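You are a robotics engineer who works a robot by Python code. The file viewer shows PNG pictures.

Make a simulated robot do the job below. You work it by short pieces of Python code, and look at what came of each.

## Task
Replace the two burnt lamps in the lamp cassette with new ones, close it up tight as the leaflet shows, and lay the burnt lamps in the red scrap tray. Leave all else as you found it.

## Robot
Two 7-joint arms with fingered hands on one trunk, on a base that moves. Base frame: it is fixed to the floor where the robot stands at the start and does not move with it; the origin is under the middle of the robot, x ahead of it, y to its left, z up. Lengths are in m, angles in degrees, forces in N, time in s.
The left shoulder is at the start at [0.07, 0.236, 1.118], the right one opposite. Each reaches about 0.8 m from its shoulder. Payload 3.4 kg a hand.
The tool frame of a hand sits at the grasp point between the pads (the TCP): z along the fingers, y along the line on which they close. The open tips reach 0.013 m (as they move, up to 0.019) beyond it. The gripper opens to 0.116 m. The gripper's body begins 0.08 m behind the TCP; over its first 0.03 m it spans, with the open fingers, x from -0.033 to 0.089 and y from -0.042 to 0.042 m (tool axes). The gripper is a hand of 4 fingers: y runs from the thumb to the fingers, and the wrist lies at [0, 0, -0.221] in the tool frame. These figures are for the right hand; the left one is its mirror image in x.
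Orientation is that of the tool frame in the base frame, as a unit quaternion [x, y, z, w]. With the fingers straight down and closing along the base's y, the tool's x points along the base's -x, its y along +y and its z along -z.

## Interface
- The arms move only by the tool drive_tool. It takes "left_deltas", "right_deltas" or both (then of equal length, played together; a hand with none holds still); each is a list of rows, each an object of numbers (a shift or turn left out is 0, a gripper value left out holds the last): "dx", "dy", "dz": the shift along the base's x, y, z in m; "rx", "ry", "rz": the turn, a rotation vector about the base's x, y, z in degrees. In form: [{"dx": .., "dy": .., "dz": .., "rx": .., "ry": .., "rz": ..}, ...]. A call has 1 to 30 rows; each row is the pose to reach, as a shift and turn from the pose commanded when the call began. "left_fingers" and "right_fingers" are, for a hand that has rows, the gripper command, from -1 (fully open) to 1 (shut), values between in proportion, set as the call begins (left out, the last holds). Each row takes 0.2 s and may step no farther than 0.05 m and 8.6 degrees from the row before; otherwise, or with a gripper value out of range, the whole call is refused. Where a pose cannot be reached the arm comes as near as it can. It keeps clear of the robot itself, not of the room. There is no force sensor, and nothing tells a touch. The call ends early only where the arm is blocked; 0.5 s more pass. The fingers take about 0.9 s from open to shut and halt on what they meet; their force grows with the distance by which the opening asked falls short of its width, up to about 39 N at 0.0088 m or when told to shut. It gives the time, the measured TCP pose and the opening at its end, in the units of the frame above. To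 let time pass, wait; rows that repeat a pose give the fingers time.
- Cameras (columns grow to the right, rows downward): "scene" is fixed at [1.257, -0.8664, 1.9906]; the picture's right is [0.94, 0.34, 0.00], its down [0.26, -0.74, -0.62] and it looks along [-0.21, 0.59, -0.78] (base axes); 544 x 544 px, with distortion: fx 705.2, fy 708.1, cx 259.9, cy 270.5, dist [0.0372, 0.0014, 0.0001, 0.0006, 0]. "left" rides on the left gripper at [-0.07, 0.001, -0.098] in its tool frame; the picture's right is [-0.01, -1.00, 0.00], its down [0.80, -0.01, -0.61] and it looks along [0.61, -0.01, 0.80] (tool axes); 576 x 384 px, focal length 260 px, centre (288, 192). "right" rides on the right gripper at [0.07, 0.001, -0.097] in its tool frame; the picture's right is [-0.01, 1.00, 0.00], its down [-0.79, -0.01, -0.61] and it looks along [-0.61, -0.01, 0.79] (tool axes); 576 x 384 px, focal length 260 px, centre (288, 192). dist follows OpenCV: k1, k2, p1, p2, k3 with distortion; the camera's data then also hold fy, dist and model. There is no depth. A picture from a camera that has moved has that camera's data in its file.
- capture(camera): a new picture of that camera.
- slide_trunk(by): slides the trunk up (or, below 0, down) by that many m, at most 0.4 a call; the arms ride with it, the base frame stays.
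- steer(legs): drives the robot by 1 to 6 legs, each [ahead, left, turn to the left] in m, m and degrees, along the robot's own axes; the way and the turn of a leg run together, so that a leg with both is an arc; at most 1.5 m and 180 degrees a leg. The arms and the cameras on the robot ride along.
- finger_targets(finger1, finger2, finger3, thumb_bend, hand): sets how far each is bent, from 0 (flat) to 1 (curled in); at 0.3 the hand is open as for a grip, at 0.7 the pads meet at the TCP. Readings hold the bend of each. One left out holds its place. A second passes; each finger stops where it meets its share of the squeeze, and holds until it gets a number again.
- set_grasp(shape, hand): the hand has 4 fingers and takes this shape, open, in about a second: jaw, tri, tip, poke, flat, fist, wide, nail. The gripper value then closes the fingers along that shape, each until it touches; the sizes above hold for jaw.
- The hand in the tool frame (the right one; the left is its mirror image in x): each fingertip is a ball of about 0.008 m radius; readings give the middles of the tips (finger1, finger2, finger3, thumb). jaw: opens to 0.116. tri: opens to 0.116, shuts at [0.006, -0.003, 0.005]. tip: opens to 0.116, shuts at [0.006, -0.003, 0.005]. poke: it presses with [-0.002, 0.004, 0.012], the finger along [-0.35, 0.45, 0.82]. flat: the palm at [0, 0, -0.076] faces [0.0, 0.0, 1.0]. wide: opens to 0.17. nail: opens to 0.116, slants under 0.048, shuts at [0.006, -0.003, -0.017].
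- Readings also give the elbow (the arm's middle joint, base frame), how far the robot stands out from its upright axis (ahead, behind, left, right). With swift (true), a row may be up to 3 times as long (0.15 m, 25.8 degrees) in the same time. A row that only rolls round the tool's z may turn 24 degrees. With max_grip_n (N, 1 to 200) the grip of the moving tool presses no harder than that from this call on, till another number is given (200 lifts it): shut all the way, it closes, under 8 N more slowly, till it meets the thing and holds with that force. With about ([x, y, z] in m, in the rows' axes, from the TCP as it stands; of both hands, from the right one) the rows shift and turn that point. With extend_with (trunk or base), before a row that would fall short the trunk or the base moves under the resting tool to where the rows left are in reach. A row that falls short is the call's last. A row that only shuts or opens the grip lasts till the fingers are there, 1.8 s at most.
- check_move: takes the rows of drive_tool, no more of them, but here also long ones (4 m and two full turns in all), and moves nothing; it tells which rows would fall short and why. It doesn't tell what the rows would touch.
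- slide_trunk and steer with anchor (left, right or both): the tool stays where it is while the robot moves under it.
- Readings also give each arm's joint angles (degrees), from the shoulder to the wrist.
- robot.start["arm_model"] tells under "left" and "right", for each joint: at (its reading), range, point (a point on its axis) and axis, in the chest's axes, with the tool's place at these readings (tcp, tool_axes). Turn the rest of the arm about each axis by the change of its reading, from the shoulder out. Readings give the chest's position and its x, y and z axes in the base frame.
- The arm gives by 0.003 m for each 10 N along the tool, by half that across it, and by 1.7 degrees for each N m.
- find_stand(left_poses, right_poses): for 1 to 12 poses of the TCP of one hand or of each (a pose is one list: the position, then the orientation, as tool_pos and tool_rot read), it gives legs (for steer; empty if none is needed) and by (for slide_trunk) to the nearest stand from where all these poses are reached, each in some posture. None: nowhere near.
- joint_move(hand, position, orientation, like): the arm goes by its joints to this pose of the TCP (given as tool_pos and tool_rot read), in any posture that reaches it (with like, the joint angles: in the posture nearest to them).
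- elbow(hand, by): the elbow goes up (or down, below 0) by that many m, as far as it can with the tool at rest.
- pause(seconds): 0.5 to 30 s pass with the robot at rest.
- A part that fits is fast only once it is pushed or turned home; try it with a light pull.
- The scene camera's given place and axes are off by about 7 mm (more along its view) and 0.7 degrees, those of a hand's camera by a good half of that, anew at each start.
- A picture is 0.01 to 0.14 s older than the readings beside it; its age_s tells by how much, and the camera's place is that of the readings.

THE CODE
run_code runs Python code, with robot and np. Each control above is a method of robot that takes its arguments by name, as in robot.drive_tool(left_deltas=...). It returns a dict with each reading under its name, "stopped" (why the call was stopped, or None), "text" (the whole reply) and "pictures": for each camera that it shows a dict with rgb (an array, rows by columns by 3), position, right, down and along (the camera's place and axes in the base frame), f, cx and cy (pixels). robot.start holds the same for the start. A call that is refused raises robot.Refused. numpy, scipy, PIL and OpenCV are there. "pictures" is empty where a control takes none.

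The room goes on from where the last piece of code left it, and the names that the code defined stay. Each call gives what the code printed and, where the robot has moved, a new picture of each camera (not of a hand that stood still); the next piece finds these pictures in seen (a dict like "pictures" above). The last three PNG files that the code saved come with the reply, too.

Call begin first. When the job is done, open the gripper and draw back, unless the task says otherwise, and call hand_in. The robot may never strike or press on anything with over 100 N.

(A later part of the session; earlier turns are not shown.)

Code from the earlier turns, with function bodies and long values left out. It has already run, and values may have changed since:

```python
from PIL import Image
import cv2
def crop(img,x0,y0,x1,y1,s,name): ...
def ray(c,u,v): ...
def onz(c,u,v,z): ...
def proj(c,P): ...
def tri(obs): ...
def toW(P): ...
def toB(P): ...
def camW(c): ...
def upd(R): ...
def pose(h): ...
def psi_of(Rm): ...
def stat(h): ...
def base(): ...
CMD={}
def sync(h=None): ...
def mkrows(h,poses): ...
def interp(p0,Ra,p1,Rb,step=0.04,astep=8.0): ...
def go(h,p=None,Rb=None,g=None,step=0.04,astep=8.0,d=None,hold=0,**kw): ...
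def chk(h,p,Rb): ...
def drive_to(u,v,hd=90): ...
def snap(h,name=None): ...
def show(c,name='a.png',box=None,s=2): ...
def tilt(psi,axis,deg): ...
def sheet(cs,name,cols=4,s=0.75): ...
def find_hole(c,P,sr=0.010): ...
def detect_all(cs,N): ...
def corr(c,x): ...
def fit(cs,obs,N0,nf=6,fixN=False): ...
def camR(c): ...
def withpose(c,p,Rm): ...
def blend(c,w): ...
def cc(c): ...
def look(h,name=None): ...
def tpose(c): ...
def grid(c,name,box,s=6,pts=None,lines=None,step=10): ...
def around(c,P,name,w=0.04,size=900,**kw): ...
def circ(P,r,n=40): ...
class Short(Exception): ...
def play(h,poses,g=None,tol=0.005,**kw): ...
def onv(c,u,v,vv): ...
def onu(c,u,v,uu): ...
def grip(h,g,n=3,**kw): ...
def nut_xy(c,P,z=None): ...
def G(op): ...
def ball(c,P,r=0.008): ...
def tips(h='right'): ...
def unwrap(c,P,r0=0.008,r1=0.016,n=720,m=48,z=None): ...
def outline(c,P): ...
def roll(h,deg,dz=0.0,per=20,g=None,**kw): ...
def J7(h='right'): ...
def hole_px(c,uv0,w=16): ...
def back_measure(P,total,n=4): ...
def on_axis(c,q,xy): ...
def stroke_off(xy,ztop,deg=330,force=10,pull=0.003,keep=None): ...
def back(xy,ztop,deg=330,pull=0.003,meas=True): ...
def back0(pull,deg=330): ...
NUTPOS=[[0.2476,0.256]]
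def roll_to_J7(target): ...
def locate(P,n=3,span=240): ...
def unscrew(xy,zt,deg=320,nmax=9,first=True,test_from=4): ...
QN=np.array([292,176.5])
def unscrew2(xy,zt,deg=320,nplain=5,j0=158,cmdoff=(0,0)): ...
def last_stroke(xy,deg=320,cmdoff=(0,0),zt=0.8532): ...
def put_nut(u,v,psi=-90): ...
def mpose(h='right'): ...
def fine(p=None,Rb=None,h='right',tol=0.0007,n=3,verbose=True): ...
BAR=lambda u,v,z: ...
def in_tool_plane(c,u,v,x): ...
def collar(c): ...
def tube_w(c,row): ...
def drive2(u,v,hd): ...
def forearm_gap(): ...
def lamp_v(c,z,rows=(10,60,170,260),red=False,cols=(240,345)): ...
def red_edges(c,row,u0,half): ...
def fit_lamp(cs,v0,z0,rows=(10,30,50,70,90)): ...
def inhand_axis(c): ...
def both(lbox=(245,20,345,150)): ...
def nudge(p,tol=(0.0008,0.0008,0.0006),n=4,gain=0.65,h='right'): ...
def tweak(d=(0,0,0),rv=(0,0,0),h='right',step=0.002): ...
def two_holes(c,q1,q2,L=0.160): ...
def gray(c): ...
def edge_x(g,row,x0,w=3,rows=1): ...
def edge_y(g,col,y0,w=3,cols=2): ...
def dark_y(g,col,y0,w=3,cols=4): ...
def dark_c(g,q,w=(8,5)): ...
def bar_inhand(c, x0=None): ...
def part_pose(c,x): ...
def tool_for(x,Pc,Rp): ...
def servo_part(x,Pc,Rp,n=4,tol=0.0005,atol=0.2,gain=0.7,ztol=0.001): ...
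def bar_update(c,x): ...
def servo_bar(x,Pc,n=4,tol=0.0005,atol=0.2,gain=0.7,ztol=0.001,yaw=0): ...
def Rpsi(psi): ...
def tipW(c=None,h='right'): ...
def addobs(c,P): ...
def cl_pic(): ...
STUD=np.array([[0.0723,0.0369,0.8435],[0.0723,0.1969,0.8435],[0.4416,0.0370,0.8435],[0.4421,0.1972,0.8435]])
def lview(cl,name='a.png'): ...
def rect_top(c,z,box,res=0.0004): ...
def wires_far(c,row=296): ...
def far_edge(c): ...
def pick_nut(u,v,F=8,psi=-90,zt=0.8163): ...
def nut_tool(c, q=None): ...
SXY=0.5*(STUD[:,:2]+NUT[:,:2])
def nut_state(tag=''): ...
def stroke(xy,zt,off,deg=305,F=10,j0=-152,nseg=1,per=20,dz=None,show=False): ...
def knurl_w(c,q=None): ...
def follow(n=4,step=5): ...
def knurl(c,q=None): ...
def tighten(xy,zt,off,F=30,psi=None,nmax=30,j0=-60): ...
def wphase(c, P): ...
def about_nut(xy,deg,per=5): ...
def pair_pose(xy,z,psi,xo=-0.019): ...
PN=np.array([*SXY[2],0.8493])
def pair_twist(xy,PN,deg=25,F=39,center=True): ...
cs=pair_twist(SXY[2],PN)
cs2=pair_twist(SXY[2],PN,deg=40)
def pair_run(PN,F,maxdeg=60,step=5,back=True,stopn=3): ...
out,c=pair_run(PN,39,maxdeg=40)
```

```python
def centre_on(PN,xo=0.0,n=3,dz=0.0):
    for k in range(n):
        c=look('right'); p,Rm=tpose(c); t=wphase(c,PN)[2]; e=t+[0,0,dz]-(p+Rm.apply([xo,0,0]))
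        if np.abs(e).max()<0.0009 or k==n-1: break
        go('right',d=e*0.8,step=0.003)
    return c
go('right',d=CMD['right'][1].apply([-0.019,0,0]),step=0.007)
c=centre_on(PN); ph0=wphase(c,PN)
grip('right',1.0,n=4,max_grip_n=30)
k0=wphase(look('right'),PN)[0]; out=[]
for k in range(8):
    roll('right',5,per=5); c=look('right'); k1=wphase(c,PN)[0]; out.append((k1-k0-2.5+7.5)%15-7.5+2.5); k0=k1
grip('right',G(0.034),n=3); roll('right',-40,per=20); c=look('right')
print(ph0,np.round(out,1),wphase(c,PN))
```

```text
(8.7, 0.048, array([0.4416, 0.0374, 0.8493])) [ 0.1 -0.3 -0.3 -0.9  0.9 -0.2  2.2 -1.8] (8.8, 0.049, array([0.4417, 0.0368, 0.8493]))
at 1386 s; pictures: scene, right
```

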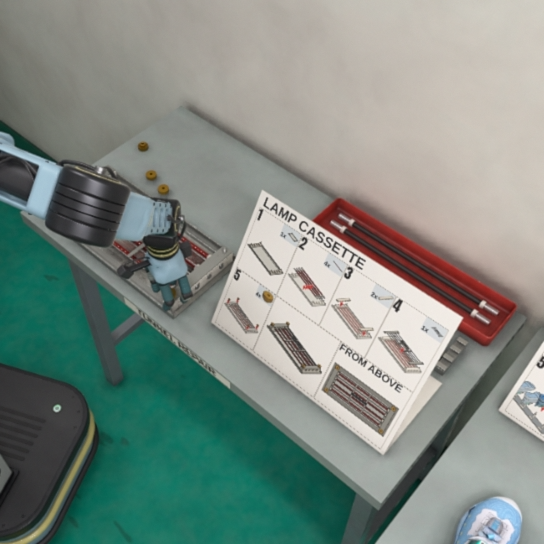

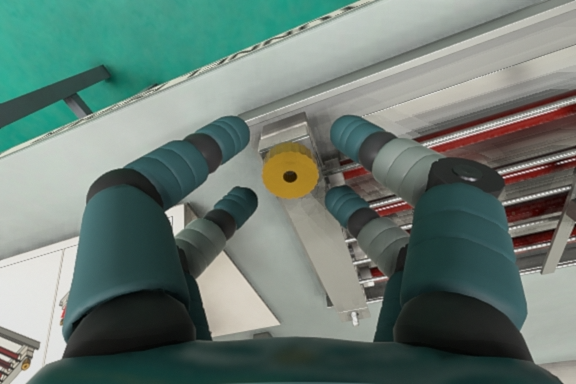

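```python
go('right',d=[0,0,0.02],step=0.008); go('right',d=[0,0,0.026],step=0.02)
roll('right',(-90-psi_of(CMD['right'][1])+180)%360-180,per=22)
c=pick_nut(*NUTPOS[1])
def to_stud(i,j0=-150,psi0=None):
    go('right',d=[0,0,0.895-CMD['right'][0][2]],step=0.02)
    go('right',[SXY[i,0],SXY[i,1],0.895],step=0.04)
    if psi0 is None: roll_to_J7(j0)
    else: roll('right',psi0-psi_of(CMD['right'][1]),per=22)
    go('right',[SXY[i,0],SXY[i,1],0.868],step=0.012)
    go('right',d=[0,0,-0.004],step=0.003)
    c=look('right'); t=nut_tool(c); print('in hand',t)
    off=tpose(c)[1].apply([t[0],t[1],0])
    c=nudge([SXY[i,0]-off[0],SXY[i,1]-off[1],0.8622+t[2]],tol=(0.0005,0.0005,0.001),n=3); stat('right'); return c
def lower_on(i):
    q0=hole_px(look('right'),QN)
    for k in range(4):
        go('right',d=[0,0,-0.0023],step=0.0012); c,P,q=nut_state(k)
        if q[1]>q0[1]+1.8 or tpose(c)[0][2]-CMD['right'][0][2]>0.003: break
    return c
c=to_stud(1); c=lower_on(1)
```

```text
nut at [0.1931 0.2515 0.8163]
  e [-0.3 -0.2 -2.6] [290.2211 173.4174]
  e [-1.  -0.8  0.2] [289.008  175.6334]
  e [-0.  -0.8  0.2] [289.0352 177.3105]
gripped [292.2875 175.0368] [[19.3, 6.6, 5.4], [-19.5, 6.6, 4.4], [-19.1, -5.1, 5.4], [18.7, -4.3, 4.8]]
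lifted [292.7261 174.6643] 1398.7
in hand [0.     0.0009 0.002 ]
nudge 3 [-0.6 -0.9  0.7] psi 131.58
right p [0.0718 0.199  0.8632] psi 131.6 z [ 0.001 -0.006 -1.   ] open 0.0 J [73.9, 43.9, -98.7, 89.5, 78.1, -70.3, -149.3] elb [0.334 0.086 1.196] stop None
0 q [292.7 174.4] nut [0.0729 0.1975 0.8593] tcp [0.0723 0.1982 0.8612] cmd [0.0716 0.1966 0.8617] J7 -149.3 t 1408.0
1 q [292.9 174.6] nut [0.074  0.1975 0.8564] tcp [0.0733 0.1983 0.8582] cmd [0.0716 0.1966 0.8594] J7 -149.4 t 1408.9
Traceback (most recent call last):
  File "code159", line 21, in <module>
    c=to_stud(1); c=lower_on(1)
                    ~~~~~~~~^^^
  File "code159", line 18, in lower_on
    go('right',d=[0,0,-0.0023],step=0.0012); c,P,q=nut_state(k)
                                                   ~~~~~~~~~^^^
  File "code147", line 3, in nut_state
    c=look('right'); q=hole_px(c,QN); t=nut_tool(c,q); p,Rm=tpose(c); P=p+Rm.apply(t)
                                        ~~~~~~~~^^^^^
  File "code146", line 5, in nut_tool
    p,Rm=tpose(c); o,d=ray(c,*q); o=Rm.inv().apply(o-p); d=Rm.inv().apply(d); return o-d*o[0]/d[0]
                       ~~~^^^^^^
TypeError: Value after * must be an iterable, not NoneType
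at 1410 s; pictures: scene, right
```

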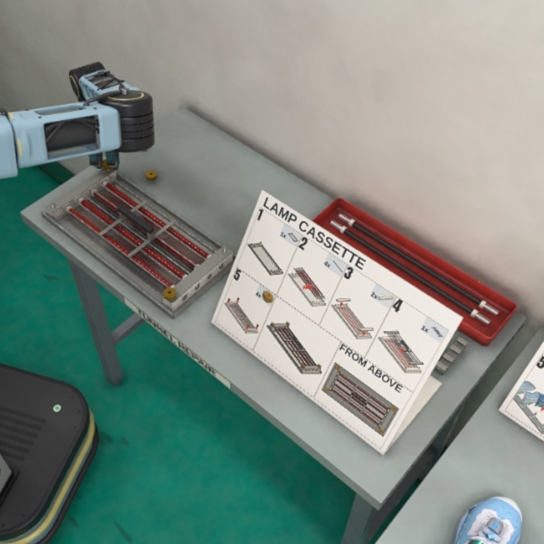

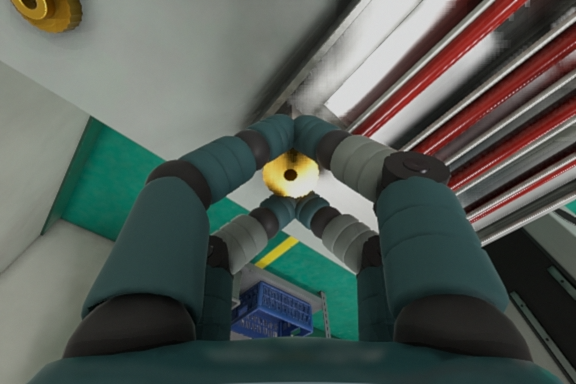

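```python
_hole_px=hole_px
def hole_px2(c,uv0,w=9):
    S=4; W=w+12; x0,y0=int(uv0[0])-W,int(uv0[1])-W
    im=np.array(Image.fromarray(c['rgb']).crop((x0,y0,x0+2*W,y0+2*W)).resize((2*W*S,2*W*S),Image.BICUBIC)).astype(np.float32)
    y=np.log(im[...,0]+10); best=None
    for a,b in ((6.7,5.5),(6.2,4.7),(5.6,4.8)):
        yy,xx=np.mgrid[-10*S:10*S+1,-10*S:10*S+1]/S; r=np.sqrt((xx/a)**2+(yy/b)**2)
        ins=((r<0.95)&(r>0.6)).astype(np.float32); out=((r>1.1)&(r<1.45)).astype(np.float32); K=out/out.sum()-ins/ins.sum()
        Rr=cv2.filter2D(y,-1,K)[12*S:-12*S,12*S:-12*S]; j=np.unravel_index(Rr.argmax(),Rr.shape)
        if best is None or Rr[j]>best[0]: best=(Rr[j],np.array([x0+12+(j[1]+0.5)/S-0.5,y0+12+(j[0]+0.5)/S-0.5]))
    return best[1]
def hole_px(c,uv0,w=16):
    q=_hole_px(c,uv0,w)
    if q is None or np.linalg.norm(q-uv0)>9: q=hole_px2(c,uv0)
    return q
c,P,q=nut_state('now'); print(hole_px2(c,QN),tips())
grid(c,'a.png',(240,125,345,225),s=8)
```

```text
now q [290.1 174.6] nut [0.0727 0.1975 0.8554] tcp [0.0729 0.1973 0.8572] cmd [0.0716 0.1966 0.8571] J7 -149.5 t 1410.0
[290.125 174.625] [[19.3, 6.6, 5.4], [-19.4, 5.0, 4.4], [-18.7, -1.9, 3.2], [18.8, -4.9, 4.7]]
at 1410 s; pictures: a.png
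```

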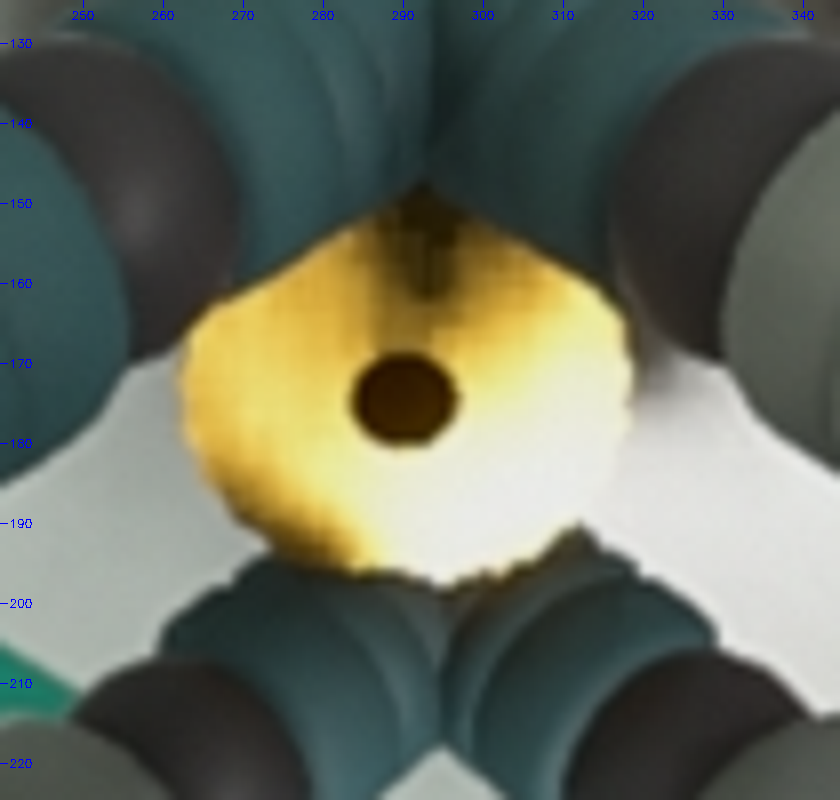

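```python
go('right',d=CMD['right'][1].apply([0,-0.0008,0]),step=0.002)
ims=[]
roll('right',-20,dz=-0.0012,per=5); c,P,q=nut_state('a'); ims.append(grid(c,None,(250,135,335,215),s=5))
roll('right',-20,dz=-0.0012,per=5); c,P,q=nut_state('b'); ims.append(grid(c,None,(250,135,335,215),s=5)); print(tips())
Image.fromarray(np.hstack(ims)).save('a.png')
```

```text
a q [292.4 173. ] nut [0.0715 0.1976 0.8531] tcp [0.0712 0.1984 0.8562] cmd [0.071  0.1972 0.8559] J7 -130.1 t 1412.2
b q [293.7 174.8] nut [0.072  0.1966 0.8528] tcp [0.072  0.198  0.8544] cmd [0.071  0.1972 0.8547] J7 -110.0 t 1413.7
[[19.2, 4.9, 4.0], [-18.6, 6.7, 3.8], [-18.7, -1.5, 3.6], [19.0, -3.6, 4.4]]
at 1414 s; pictures: scene, right, a.png
```

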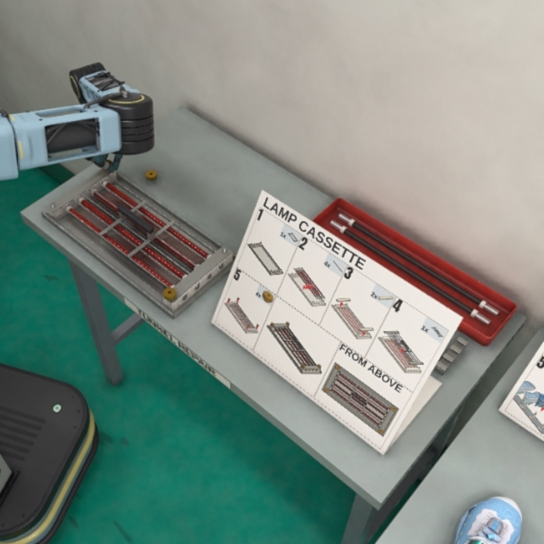

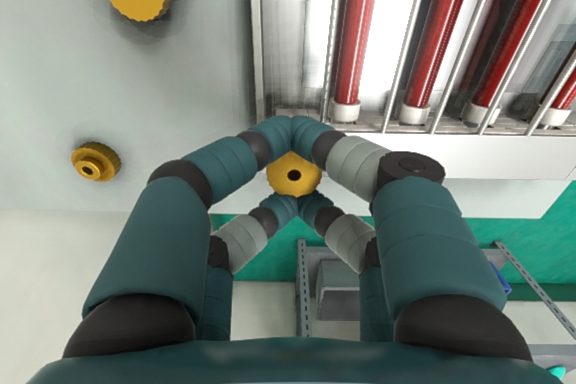

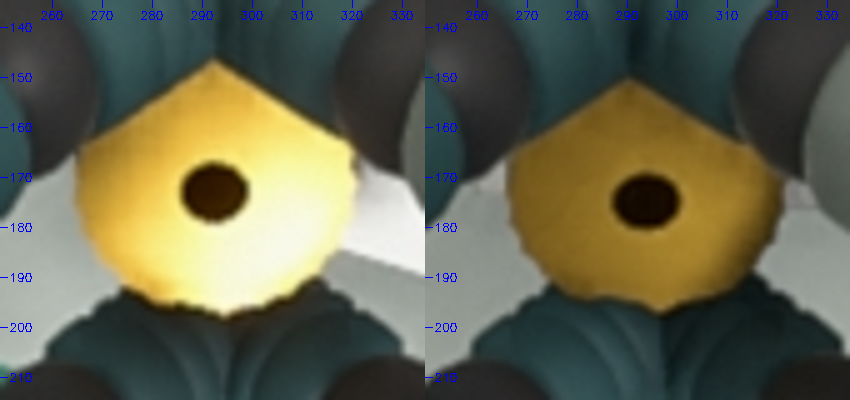

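```python
ims=[]
go('right',d=[0.0004,-0.0003,-0.0008],step=0.002)
for k in range(3):
    roll('right',-86,dz=-0.0003,per=15); c,P,q=nut_state(k); print('   on axis',on_axis(c,q,SXY[1]).round(4)); ims.append(grid(c,None,(250,135,335,215),s=5))
Image.fromarray(np.hstack(ims)).save('a.png')
def pull_test():
    c,P0,q0=nut_state('pre')
    go('right',d=[0,0,0.003],step=0.0012,hold=2); c,P,q=nut_state('pull')
    go('right',d=[0,0,-0.003],step=0.0012); return q[1]-q0[1]
print(pull_test())
```

```text
0 q [292.  174.9] nut [0.0718 0.1969 0.8521] tcp [0.0724 0.1969 0.8537] cmd [0.0714 0.1969 0.8536] J7 -24.6 t 1416.3
   on axis [0.0718 0.1971 0.8518]
1 q [286.3 176. ] nut [0.0715 0.197  0.8528] tcp [0.0712 0.199  0.8535] cmd [0.0714 0.1969 0.8533] J7 60.5 t 1418.1
   on axis [0.0725 0.1972 0.8514]
2 q [287.8 176.8] nut [0.0713 0.1985 0.8538] tcp [0.0726 0.1989 0.8538] cmd [0.0714 0.1969 0.853 ] J7 145.0 t 1420.0
   on axis [0.0716 0.1969 0.8514]
pre q [287.8 176.8] nut [0.0713 0.1985 0.8538] tcp [0.0726 0.1989 0.8538] cmd [0.0714 0.1969 0.853 ] J7 145.0 t 1420.0
pull q [287.  174.9] nut [0.0719 0.1979 0.8533] tcp [0.0735 0.1983 0.8549] cmd [0.0714 0.1969 0.856 ] J7 145.1 t 1421.5
-1.8856219551744573
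at 1422 s; pictures: scene, right, a.png
```

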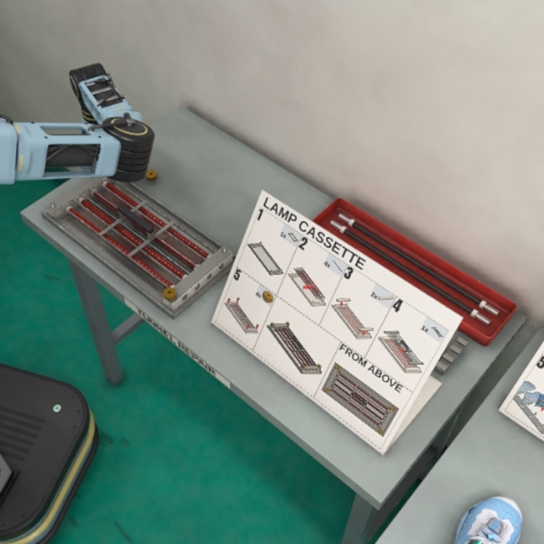

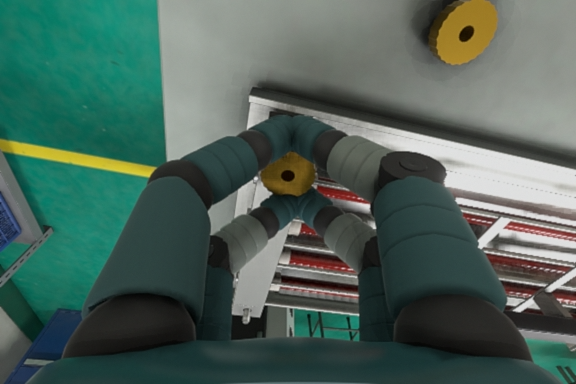

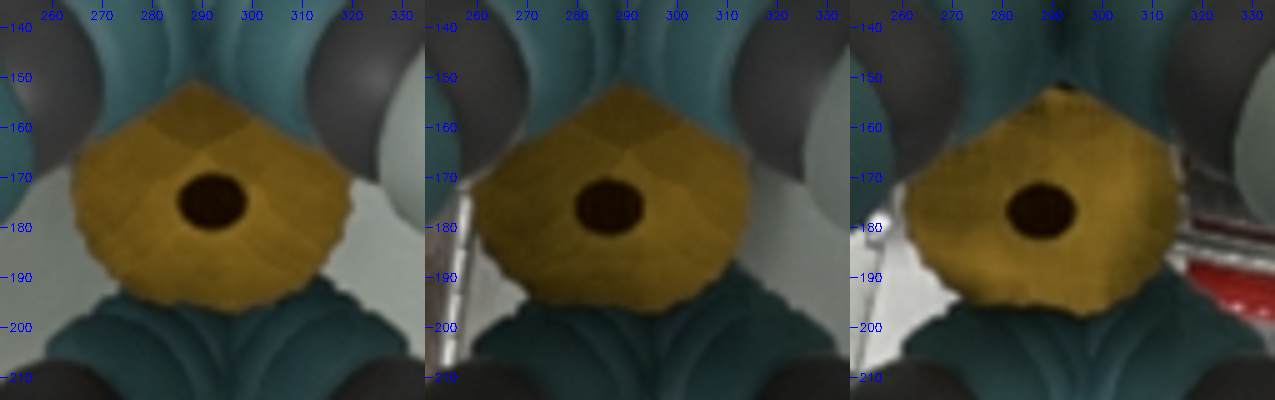

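```python
OFF=np.array([-0.0009,-0.0014])
for zt in (0.8522,0.8515,0.8508):
    c=stroke(SXY[1],zt,OFF,nseg=3)
for zt in (0.8502,0.8496,0.8493):
    c=stroke(SXY[1],zt,OFF,nseg=3,deg=285); dk,dp=follow()
    if dk<0.6*dp: break
```

```text
stroke q [288.4 176.1] tcp [0.0722 0.196  0.853 ] z [0.8554 0.8528 0.8499 0.854 ] mean 0.8530 knurl [(7.6, 0.079), (8.6, 0.068), (7.4, 0.064), (8.5, 0.071)] J7 152.9
stroke q [290.9 176.3] tcp [0.0714 0.197  0.8514] z [0.853  0.8506 0.8495 0.851 ] mean 0.8510 knurl [(12.9, 0.082), (11.6, 0.059), (9.4, 0.053), (9.1, 0.067)] J7 153.3
stroke q [289.6 176.2] tcp [0.0727 0.1968 0.8506] z [0.8514 0.8514 0.8482 0.8506] mean 0.8504 knurl [(1.0, 0.076), (14.3, 0.052), (11.4, 0.035), (9.5, 0.064)] J7 153.0
stroke q [289.1 177.7] tcp [0.0721 0.1974 0.8498] z [0.8523 0.8509 0.8495 0.8498] mean 0.8506 knurl [(14.7, 0.08), (13.4, 0.059), (10.0, 0.072), (7.7, 0.031)] J7 133.8
  follow: dpsi [-4.7 -5.1 -5.1 -4.8] dknurl [-4.  -5.9 -1.1 -2.3] amp [0.043, 0.034, 0.042, 0.043, 0.069]
at 1479 s; pictures: scene, right
```

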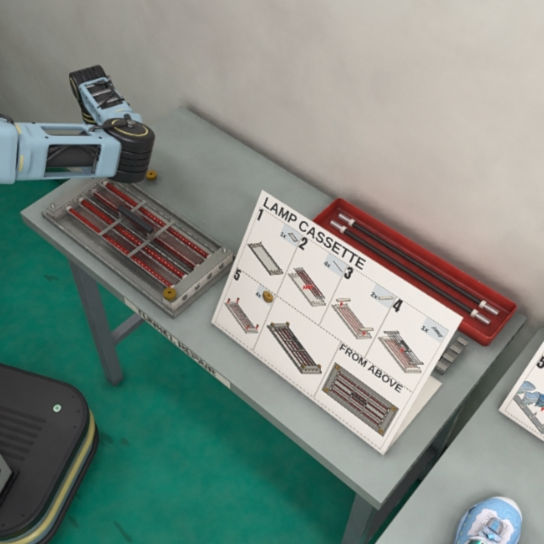

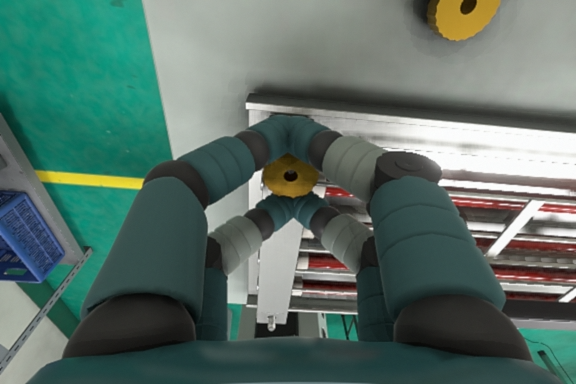

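```python
c=stroke(SXY[1],0.8496,OFF,nseg=2,deg=200,j0=-100); dk,dp=follow()
def to_pair(i,psi):
    grip('right',G(0.034),n=3)
    go('right',d=[0,0,0.017],step=0.008)
    d=(psi-psi_of(CMD['right'][1])+180)%360-180
    if J7()-d>165: d+=360
    if J7()-d<-165: d-=360
    roll('right',d,per=20)
    go('right',pair_pose(SXY[i]+OFF,0.866,psi),psi,step=0.01)
    go('right',d=[0,0,-0.0158],step=0.005)
    return np.array([*SXY[i],0.8494])
PN=to_pair(1,10)
for k in range(2): out,c=pair_run(PN,39,maxdeg=45,stopn=4)
stat('right')
```

```text
stroke q [289.6 175.3] tcp [0.071  0.1977 0.8505] z [0.8485 0.8475 0.847 ] mean 0.8477 knurl [(15.0, 0.058), (3.2, 0.031), (1.2, 0.04)] J7 101.3
  follow: dpsi [-4.9 -4.6 -5.3 -4.9] dknurl [-5.6 -4.3 -5.2 -4.9] amp [0.039, 0.051, 0.045, 0.039, 0.078]
F 39 steps [2.6 5.1 4.9 4.3 5.3 1.2 3.1 6.8 2.4] sum 35.7 of 45 phase 12.8 -> 2.0 pos [0.072  0.1962 0.8494] tips y 16.3 -13.2 -> [-19.2, 14.1, 3.7] [-19.2, -11.3, 4.4]
F 39 steps [2.7 5.1 5.1 4.3 4.8 4.4 4.5 4.1 4.1] sum 39.1 of 45 phase 1.6 -> 7.3 pos [0.0707 0.1963 0.8494] tips y 14.4 -16.1 -> [-18.6, 14.4, 4.5] [-18.1, -16.1, 3.6]
right p [0.0753 0.1797 0.8505] psi 10.1 z [-0.002  0.001 -1.   ] open 0.0332 J [66.6, 45.9, -92.0, 93.7, 71.8, -72.4, -25.5] elb [0.346 0.074 1.171] stop None
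at 1537 s; pictures: scene, right
```

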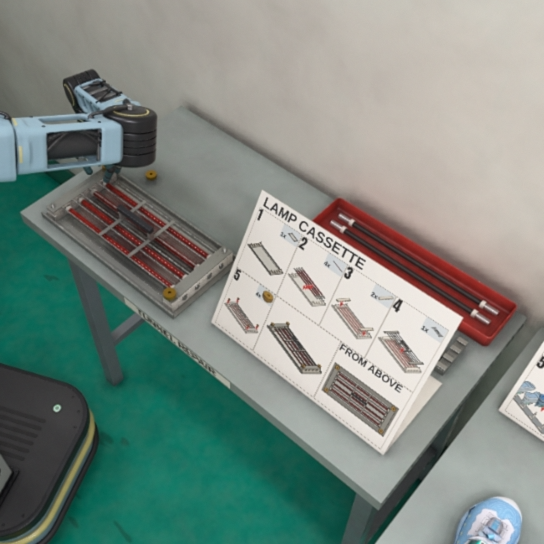

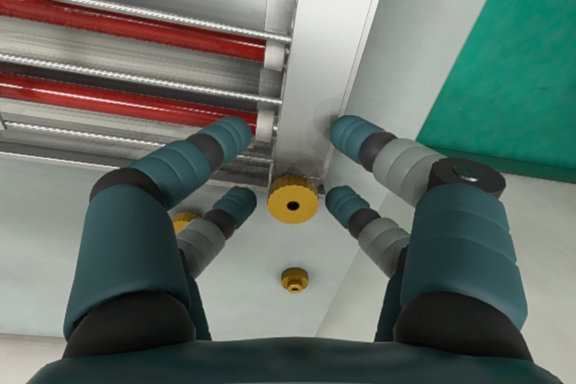

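```python
out,c=pair_run(PN,39,maxdeg=35,stopn=4)
def back_test(PN):
    go('right',d=CMD['right'][1].apply([-0.019,0,0]),step=0.007)
    c=centre_on(PN); ph0=wphase(c,PN)
    grip('right',1.0,n=4,max_grip_n=30); roll('right',40,per=8)
    grip('right',G(0.034),n=3); roll('right',-40,per=20); ph1=wphase(look('right'),PN)
    grip('right',1.0,n=4,max_grip_n=10); roll('right',38,per=20)
    grip('right',G(0.034),n=3); roll('right',-38,per=20); c=look('right'); ph2=wphase(c,PN)
    print('back test',ph0,ph1,ph2); return c
c=back_test(PN)
```

```text
F 39 steps [ 3.2  4.5 -5.   1.7  3.3] sum 7.7 of 25 phase 7.1 -> 14.7 pos [0.0711 0.1973 0.8494] tips y 15.5 -17.1 -> [-18.8, 12.2, 3.4] [-19.2, -14.1, 2.2]
SHORT None err [0.0061 0.006  0.0025] 0.5445383624506137
time_s: 1554.1
left_tool_pos: [0.1036, 0.0107, 1.0306]
left_tool_rot: [0.988, 0.154, -0.002, 0.0]
left_opening: 0.0929
left_shape: jaw
left_bend: [0.38, 0.38, 0.38, 0.38]
left_fingertips: [[-0.019, 0.0539, 0.0053], [0.0188, 0.0537, 0.0055], [0.0182, -0.0554, 0.0042], [-0.019, -0.0539, 0.0052]]
left_joint angles: [81.5, 74.5, -82.0, 138.3, -91.9, 91.6, 79.8]
left_elbow: [-0.1543, -0.1597, 1.2455]
right_tool_pos: [0.5486, 0.1754, 0.8501]
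right_tool_rot: [0.857, -0.515, -0.004, 0.0]
right_opening: 
right p [0.0778 0.202  0.8501] psi 50.3 z [-0.008  0.001 -1.   ] open 0.0008 J [70.2, 44.0, -95.6, 88.2, 75.5, -70.1, -69.0] elb [0.338 0.078 1.18 ] stop None
Traceback (most recent call last):
  File "code165", line 11, in <module>
    c=back_test(PN)
  File "code165", line 6, in back_test
    grip('right',1.0,n=4,max_grip_n=30); roll('right',40,per=8)
                                         ~~~~^^^^^^^^^^^^^^^^^^
  File "code23", line 4, in roll
    return play(h,[(p0+np.array([0,0,dz*i/n]),Rot.from_euler('z',deg*i/n,degrees=True)*Ra) for i in range(1,n+1)],g,**kw)
  File "code15", line 12, in play
    print('SHORT',R['stopped'],'err',p-CMD[h][0],ea); print(R['text'][:500]); stat(h); sync(h); raise Short()
                                                                                                ^^^^^^^^^^^^^
Short
at 1554 s; pictures: scene, right
```

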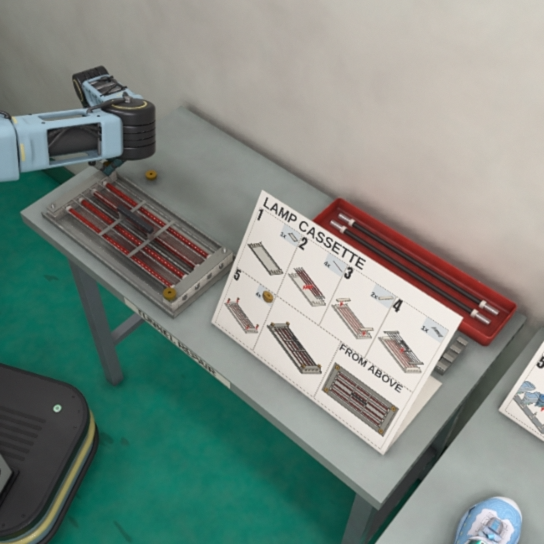

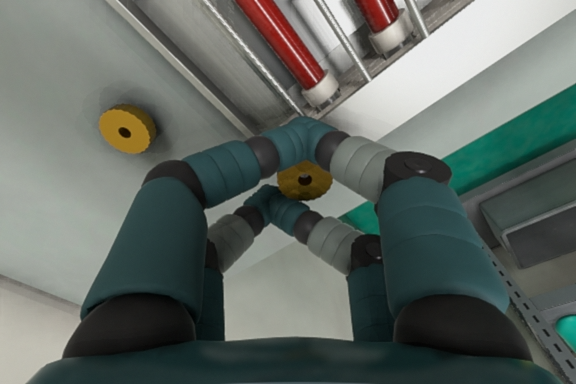

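```python
grip_R=upd(robot.drive_tool(right_deltas=[{}]*4,right_fingers=G(0.036))); sync(); stat('right')
go('right',d=[0,0,0.02],step=0.008)
c=look('right'); print(wphase(c,PN))
roll('right',-40,per=20)
go('right',[0.075,0.15,0.875],0,step=0.02)
c=look('right'); print(wphase(c,PN))
go('right',[0.0725,0.09,0.875],0,step=0.02)
c2=look('right'); print(wphase(c2,PN))
grid(c2,'a.png',(180,0,400,300),s=3,pts=[STUD[0],PN],step=20)
```

```text
right p [0.0728 0.1971 0.8478] psi 50.2 z [-0.005 -0.005 -1.   ] open 0.036 J [70.0, 43.6, -95.7, 88.1, 75.8, -70.1, -68.9] elb [0.333 0.08  1.177] stop None
(0.4, 0.047, array([0.0711, 0.1974, 0.8494]))
(0.2, 0.032, array([0.0727, 0.1967, 0.8494]))
(0.3, 0.02, array([0.0715, 0.1979, 0.8494]))
at 1562 s; pictures: scene, right, a.png
```

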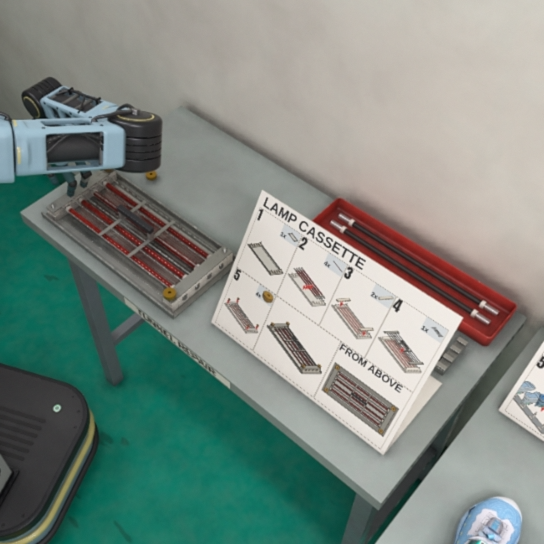

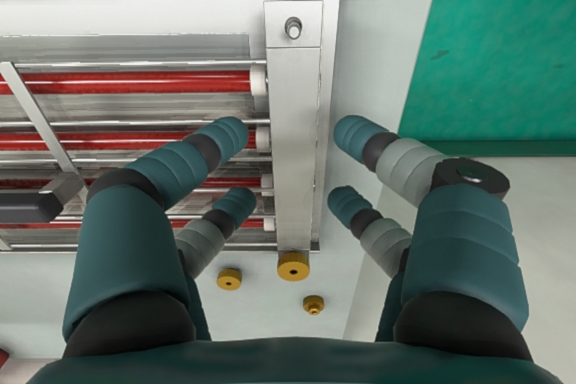

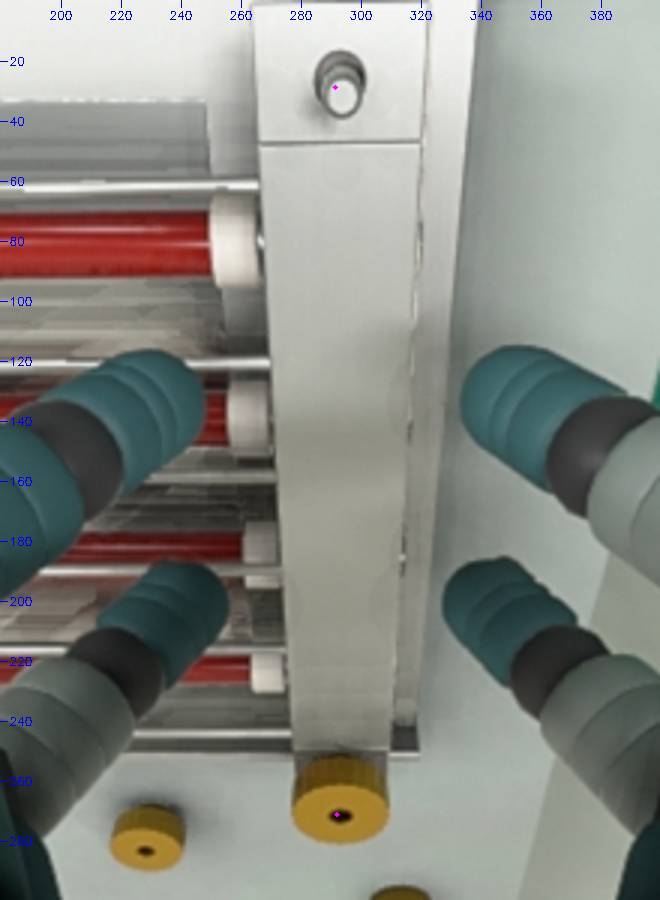

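```python
ims=[]; SO=[]
def stud_view(i,psi):
    go('right',[SXY[i,0],SXY[i,1],0.862],psi,step=0.02); c=look('right'); SO.append((i,c))
    uv=proj(c,[*SXY[i],0.8435])[0]
    ims.append(grid(c,None,(int(uv[0])-15,int(uv[1])-20,int(uv[0])+15,int(uv[1])+10),s=10,step=5,pts=[[*SXY[i],0.8435]],lines=[circ([*SXY[i],0.8435],0.002)]))
stud_view(0,0); roll('right',-90,per=22); stud_view(0,-90); roll('right',-90,per=22); stud_view(0,-180); roll('right',90,per=22)
go('right',d=[0,0,0.035],step=0.02); go('right',[SXY[3,0],SXY[3,1],0.897],-90,step=0.04)
stud_view(3,-90); forearm_gap(); stat('right'); roll('right',70,per=22); stud_view(3,-20); roll('right',-160,per=22); stud_view(3,-180); roll('right',90,per=22)
go('right',d=[0,0,0.035],step=0.02)
Image.fromarray(np.vstack([np.hstack(ims[:3]),np.hstack(ims[3:])])).save('a.png')
```

```text
forearm axis to leaflet top 0.088 elbow [ 0.508 -0.046  1.256]
right p [0.4412 0.1985 0.8595] psi -90.0 z [-0.001 -0.006 -1.   ] open 0.0358 J [23.4, 92.9, -58.1, 90.7, 92.9, -55.5, 21.6] elb [ 0.508 -0.046  1.256] stop None
at 1580 s; pictures: scene, right, a.png
```

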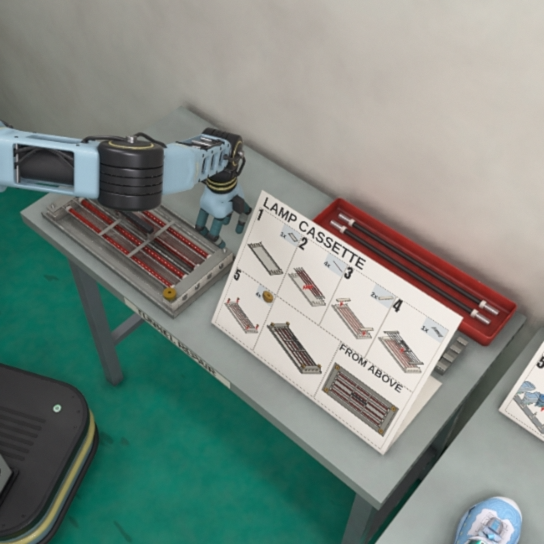

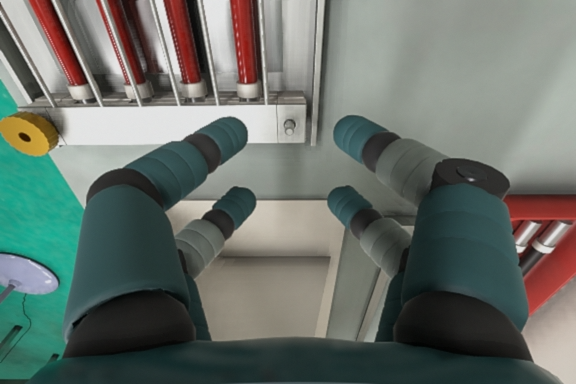

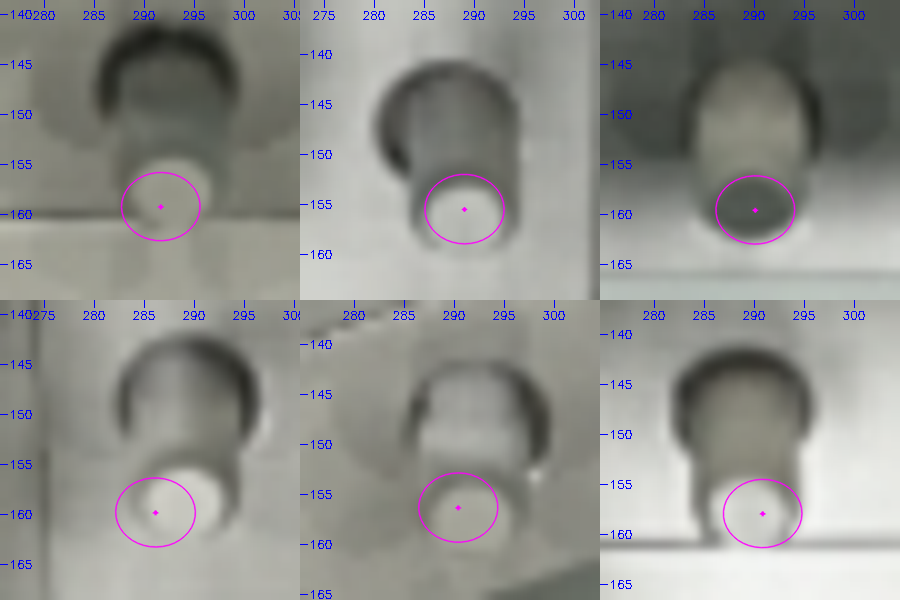

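```python
SXY[3]=[0.4416,0.1976]; SXY[0]=[0.0720,0.0373]
c=pick_nut(*NUTPOS[2])
c=to_stud(3,psi0=-15); forearm_gap(); c=lower_on(3)
grid(c,'a.png',(240,125,345,225),s=6)
```

```text
nut at [0.1387 0.2657 0.8163]
  e [ 0.1 -0.5 -3.1] [289.7166 173.651 ]
  e [-0.7 -0.6 -1.2] [289.4118 174.4415]
  e [ 0.7  0.4 -0.4] [291.7734 177.9587]
gripped [293.1627 175.7638] [[19.8, 6.5, 3.9], [-19.6, 6.7, 4.4], [-19.0, -4.3, 4.9], [18.3, -4.4, 3.7]]
lifted [291.885  175.7542] 1589.5
in hand [0.     0.0003 0.0027]
nudge 1 [0.4 0.4 0.1] psi -14.92
right p [0.4415 0.1978 0.8654] psi -15.0 z [ 0.002 -0.004 -1.   ] open 0.0 J [15.6, 93.7, -50.6, 91.2, 93.5, -55.4, -53.4] elb [ 0.508 -0.046  1.26 ] stop None
forearm axis to leaflet top 0.089 elbow [ 0.508 -0.046  1.26 ]
0 q [291.1 173. ] nut [0.442  0.1974 0.8597] tcp [0.4421 0.1973 0.8628] cmd [0.4426 0.1963 0.8617] J7 -53.5 t 1599.8
1 q [290.8 172.6] nut [0.4412 0.1967 0.8565] tcp [0.4413 0.1967 0.8599] cmd [0.4426 0.1963 0.8594] J7 -53.5 t 1600.8
2 q [291.2 172.9] nut [0.4426 0.1963 0.8548] tcp [0.4428 0.1962 0.858 ] cmd [0.4426 0.1963 0.8571] J7 -53.5 t 1601.9
3 q [291.1 173.2] nut [0.4419 0.1979 0.8537] tcp [0.442  0.1979 0.8567] cmd [0.4426 0.1963 0.8548] J7 -53.5 t 1602.6
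at 1603 s; pictures: scene, right, a.png
```

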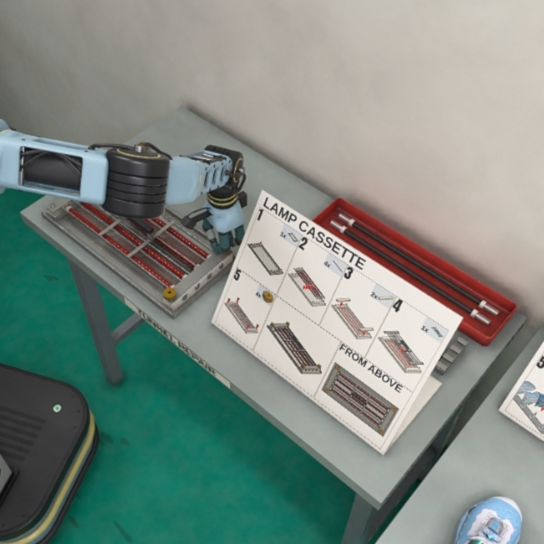

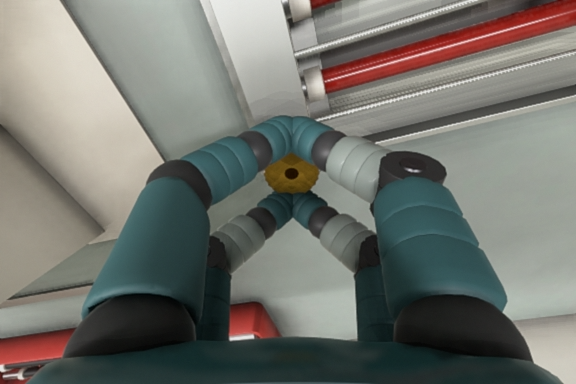

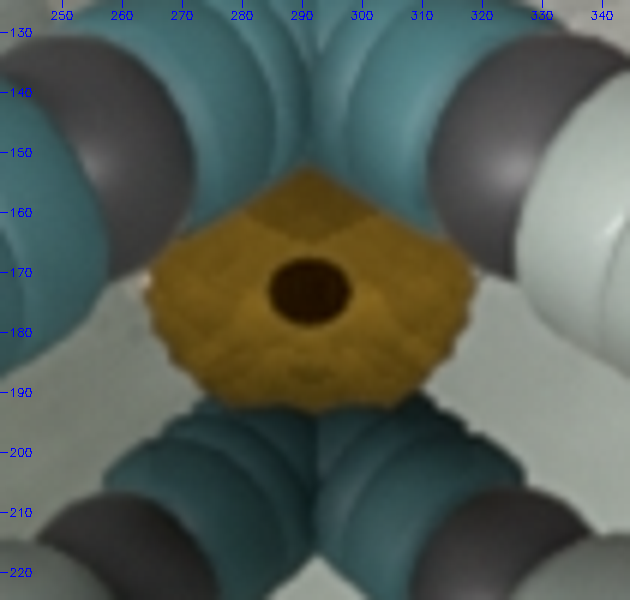

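```python
ims=[]
go('right',d=[-0.0004,0,0],step=0.002)
for k in range(3):
    roll('right',-190/3,dz=-0.0003,per=13); c,P,q=nut_state(k); print('   on axis',on_axis(c,q,SXY[3]).round(4)); ims.append(grid(c,None,(250,135,335,215),s=5))
Image.fromarray(np.hstack(ims)).save('a.png')
print(pull_test()); stat('right')
```

```text
0 q [293.  173.9] nut [0.4419 0.1974 0.8527] tcp [0.4421 0.1964 0.8551] cmd [0.4422 0.1963 0.8545] J7 9.9 t 1604.7
   on axis [0.4417 0.1973 0.8531]
1 q [292.4 173.5] nut [0.4419 0.1976 0.8537] tcp [0.4413 0.1971 0.8563] cmd [0.4422 0.1963 0.8542] J7 73.6 t 1606.6
   on axis [0.4418 0.1978 0.8539]
2 q [291.8 173.7] nut [0.4418 0.1979 0.8521] tcp [0.4413 0.1981 0.8547] cmd [0.4422 0.1963 0.8539] J7 136.4 t 1608.2
   on axis [0.4416 0.1976 0.8516]
pre q [291.8 173.7] nut [0.4418 0.1979 0.8521] tcp [0.4413 0.1981 0.8547] cmd [0.4422 0.1963 0.8539] J7 136.4 t 1608.2
pull q [290.4 172.2] nut [0.4418 0.1975 0.8531] tcp [0.4419 0.1974 0.8569] cmd [0.4422 0.1963 0.8569] J7 136.2 t 1609.8
-1.4755295810105906
right p [0.4412 0.1968 0.8546] psi 155.0 z [-0.006  0.    -1.   ] open 0.0 J [13.2, 93.1, -49.5, 90.4, 93.8, -53.5, 136.2] elb [ 0.505 -0.043  1.256] stop None
at 1611 s; pictures: scene, right, a.png
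```

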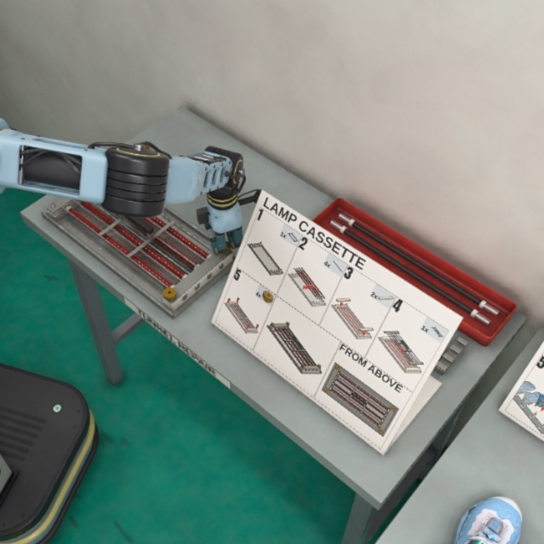

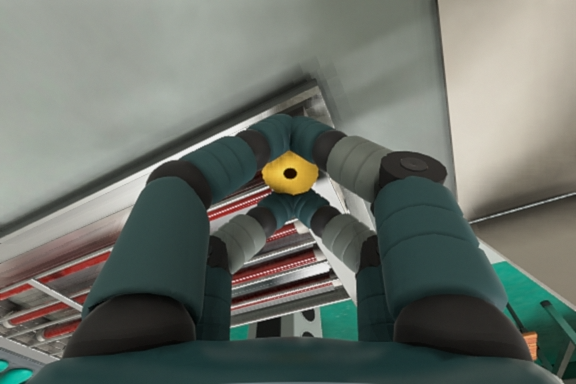

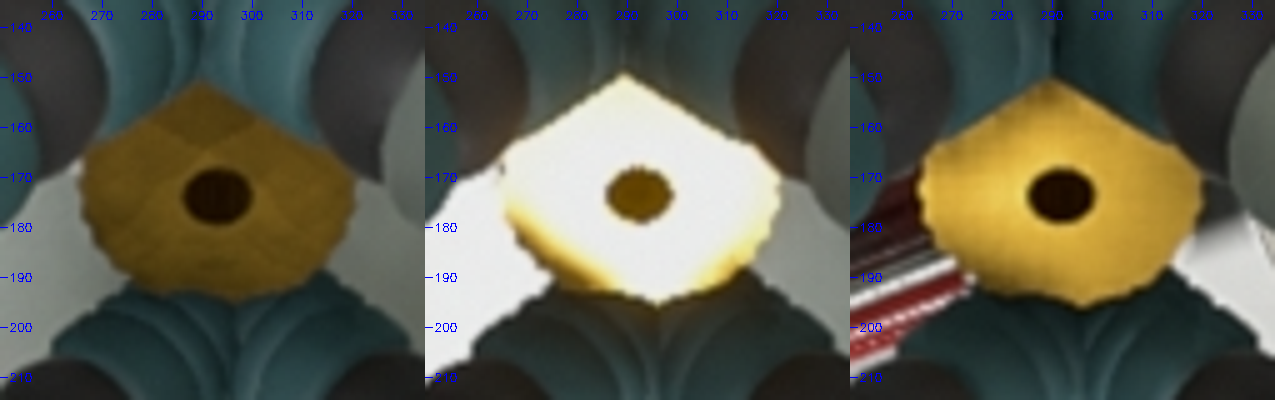

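```python
def strokeBR(zt,off,deg=190,F=10,nseg=2,per=19):
    xy=SXY[3]
    grip('right',G(0.03),n=2)
    cur=psi_of(CMD['right'][1]); cur=cur-360 if cur>60 else cur
    roll('right',-15-cur,per=22)
    go('right',[xy[0]+off[0],xy[1]+off[1],zt],step=0.005); grip('right',1.0,n=4,max_grip_n=F)
    c=look('right'); q=hole_px(c,QN); ks=[knurl(c,q)[0]]; Z=[on_axis(c,q,xy)[2]]
    for k in range(nseg):
        roll('right',-deg/nseg,dz=-0.0008*deg/360/nseg,per=per); c=look('right'); q=hole_px(c,QN); ks.append(knurl(c,q)[0]); Z.append(on_axis(c,q,xy)[2])
    p,Rm=tpose(c); print('stroke q',q.round(1),'tcp',p.round(4),'z',np.round(Z,4),'mean %.4f'%np.mean(Z),'knurl',ks,'J7',J7()); return c
OFF=np.array([0.0004,-0.0008]); zt=0.8523
for k in range(6):
    c=strokeBR(zt,OFF); zt-=0.00042
for k in range(4):
    c=strokeBR(max(zt,0.8493),OFF,deg=170); zt-=0.00042; dk,dp=follow()
    if dk<0.8*dp: break
forearm_gap()
```

```text
stroke q [291.  177.4] tcp [0.4423 0.1974 0.8524] z [0.8518 0.8534 0.8527] mean 0.8526 knurl [14.7, 10.3, 9.0] J7 136.2
stroke q [291.6 177.9] tcp [0.442  0.198  0.8517] z [0.8521 0.8526 0.8518] mean 0.8522 knurl [3.9, 3.6, 2.5] J7 136.6
stroke q [290.2 177.7] tcp [0.4425 0.1973 0.8503] z [0.851  0.8509 0.8509] mean 0.8509 knurl [13.2, 10.9, 8.2] J7 136.4
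stroke q [290.3 177.7] tcp [0.4418 0.1977 0.8504] z [0.8503 0.8525 0.8508] mean 0.8512 knurl [2.5, 10.9, 7.0] J7 136.7
stroke q [291.  177.9] tcp [0.4422 0.1977 0.8497] z [0.8502 0.8512 0.85  ] mean 0.8505 knurl [5.2, 8.1, 5.7] J7 136.8
stroke q [291.4 176.9] tcp [0.4412 0.1972 0.8508] z [0.8488 0.852  0.8516] mean 0.8508 knurl [0.1, 9.2, 5.3] J7 136.6
stroke q [289.6 177.1] tcp [0.443  0.1985 0.8497] z [0.8496 0.8512 0.8485] mean 0.8498 knurl [3.5, 3.9, 12.9] J7 116.7
  follow: dpsi [-4.7 -5.1 -4.9 -5.1] dknurl [ 0.1 -5.  -7.1 -4.3] amp [0.06, 0.057, 0.008, 0.029, 0.059]
forearm axis to leaflet top 0.084 elbow [ 0.507 -0.044  1.249]
at 1681 s; pictures: scene, right
```

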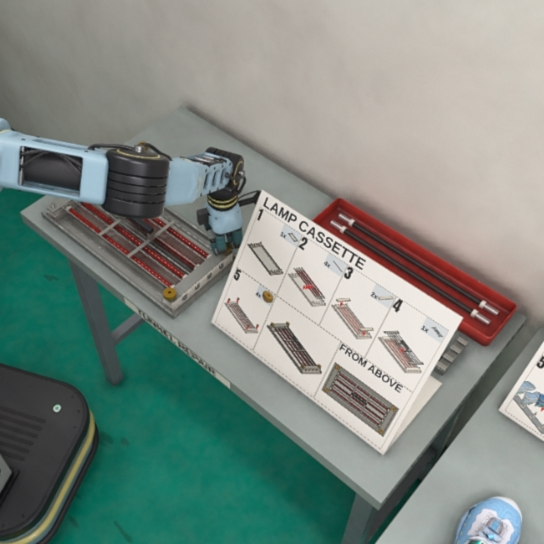

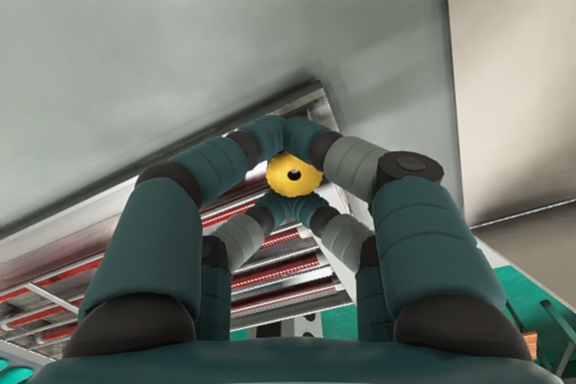

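```python
c=strokeBR(0.8494,OFF,deg=80,nseg=1); dk,dp=follow()
PN=to_pair(3,-40)
for k in range(2): out,c=pair_run(PN,39,maxdeg=45,stopn=4)
stat('right')
```

```text
stroke q [290.7 176.9] tcp [0.4416 0.1978 0.8495] z [0.849  0.8494] mean 0.8492 knurl [7.5, 14.4] J7 26.8
  follow: dpsi [-5.2 -5.  -5.1 -4.6] dknurl [-1.8 -3.9 -1.1 -2.3] amp [0.05, 0.066, 0.053, 0.05, 0.046]
F 39 steps [5.2 3.5 6.1 4.9 5.1 5.3 5.5 4.9 5.6] sum 46.1 of 45 phase 14.0 -> 12.7 pos [0.4417 0.1975 0.8494] tips y 13.4 -12.8 -> [-19.5, 13.4, 4.1] [-19.1, -12.8, 4.5]
F 39 steps [2.  3.1 4.8 5.8 3.8 6.6 0.6 4.2 3.7] sum 34.6 of 45 phase 12.5 -> 4.9 pos [0.4418 0.1979 0.8494] tips y 17.2 -16.1 -> [-18.9, 13.8, 4.1] [-19.2, -13.7, 4.1]
right p [0.428  0.1819 0.8499] psi -40.2 z [ 0.002  0.001 -1.   ] open 0.0344 J [4.2, 94.8, -43.2, 95.3, 91.7, -50.9, -23.5] elb [ 0.504 -0.046  1.265] stop None
at 1730 s; pictures: scene, right
```

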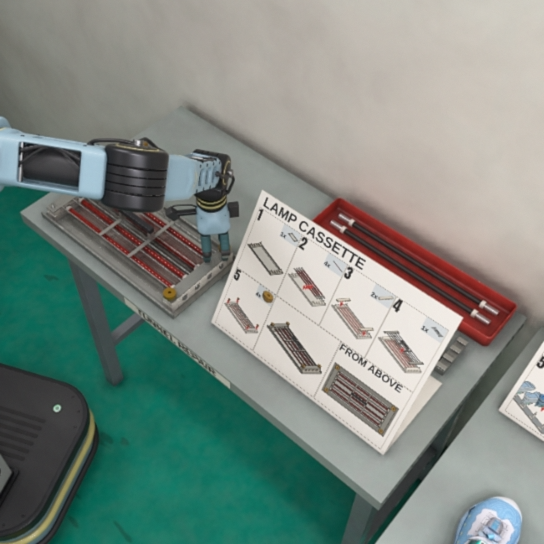

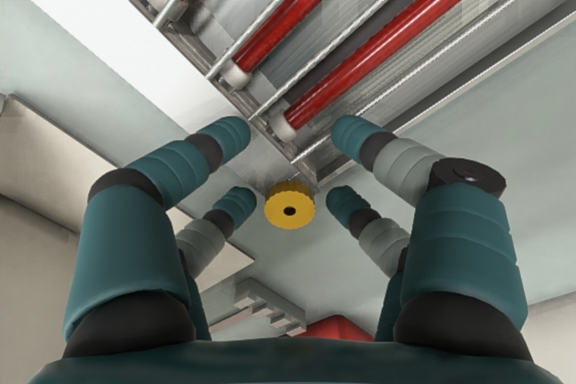

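```python
out,c=pair_run(PN,39,maxdeg=35,stopn=4)
if sum(out)>0.75*5*len(out): out,c=pair_run(PN,39,maxdeg=30,stopn=4)
```

```text
F 39 steps [ 1.4  4.5 -4.2  3.9  5.8  2.1  1.6] sum 15.1 of 35 phase 4.7 -> 3.4 pos [0.4405 0.1971 0.8494] tips y 14.3 -13.3 -> [-18.9, 14.1, 4.2] [-18.9, -12.1, 4.2]
at 1741 s; pictures: scene
```

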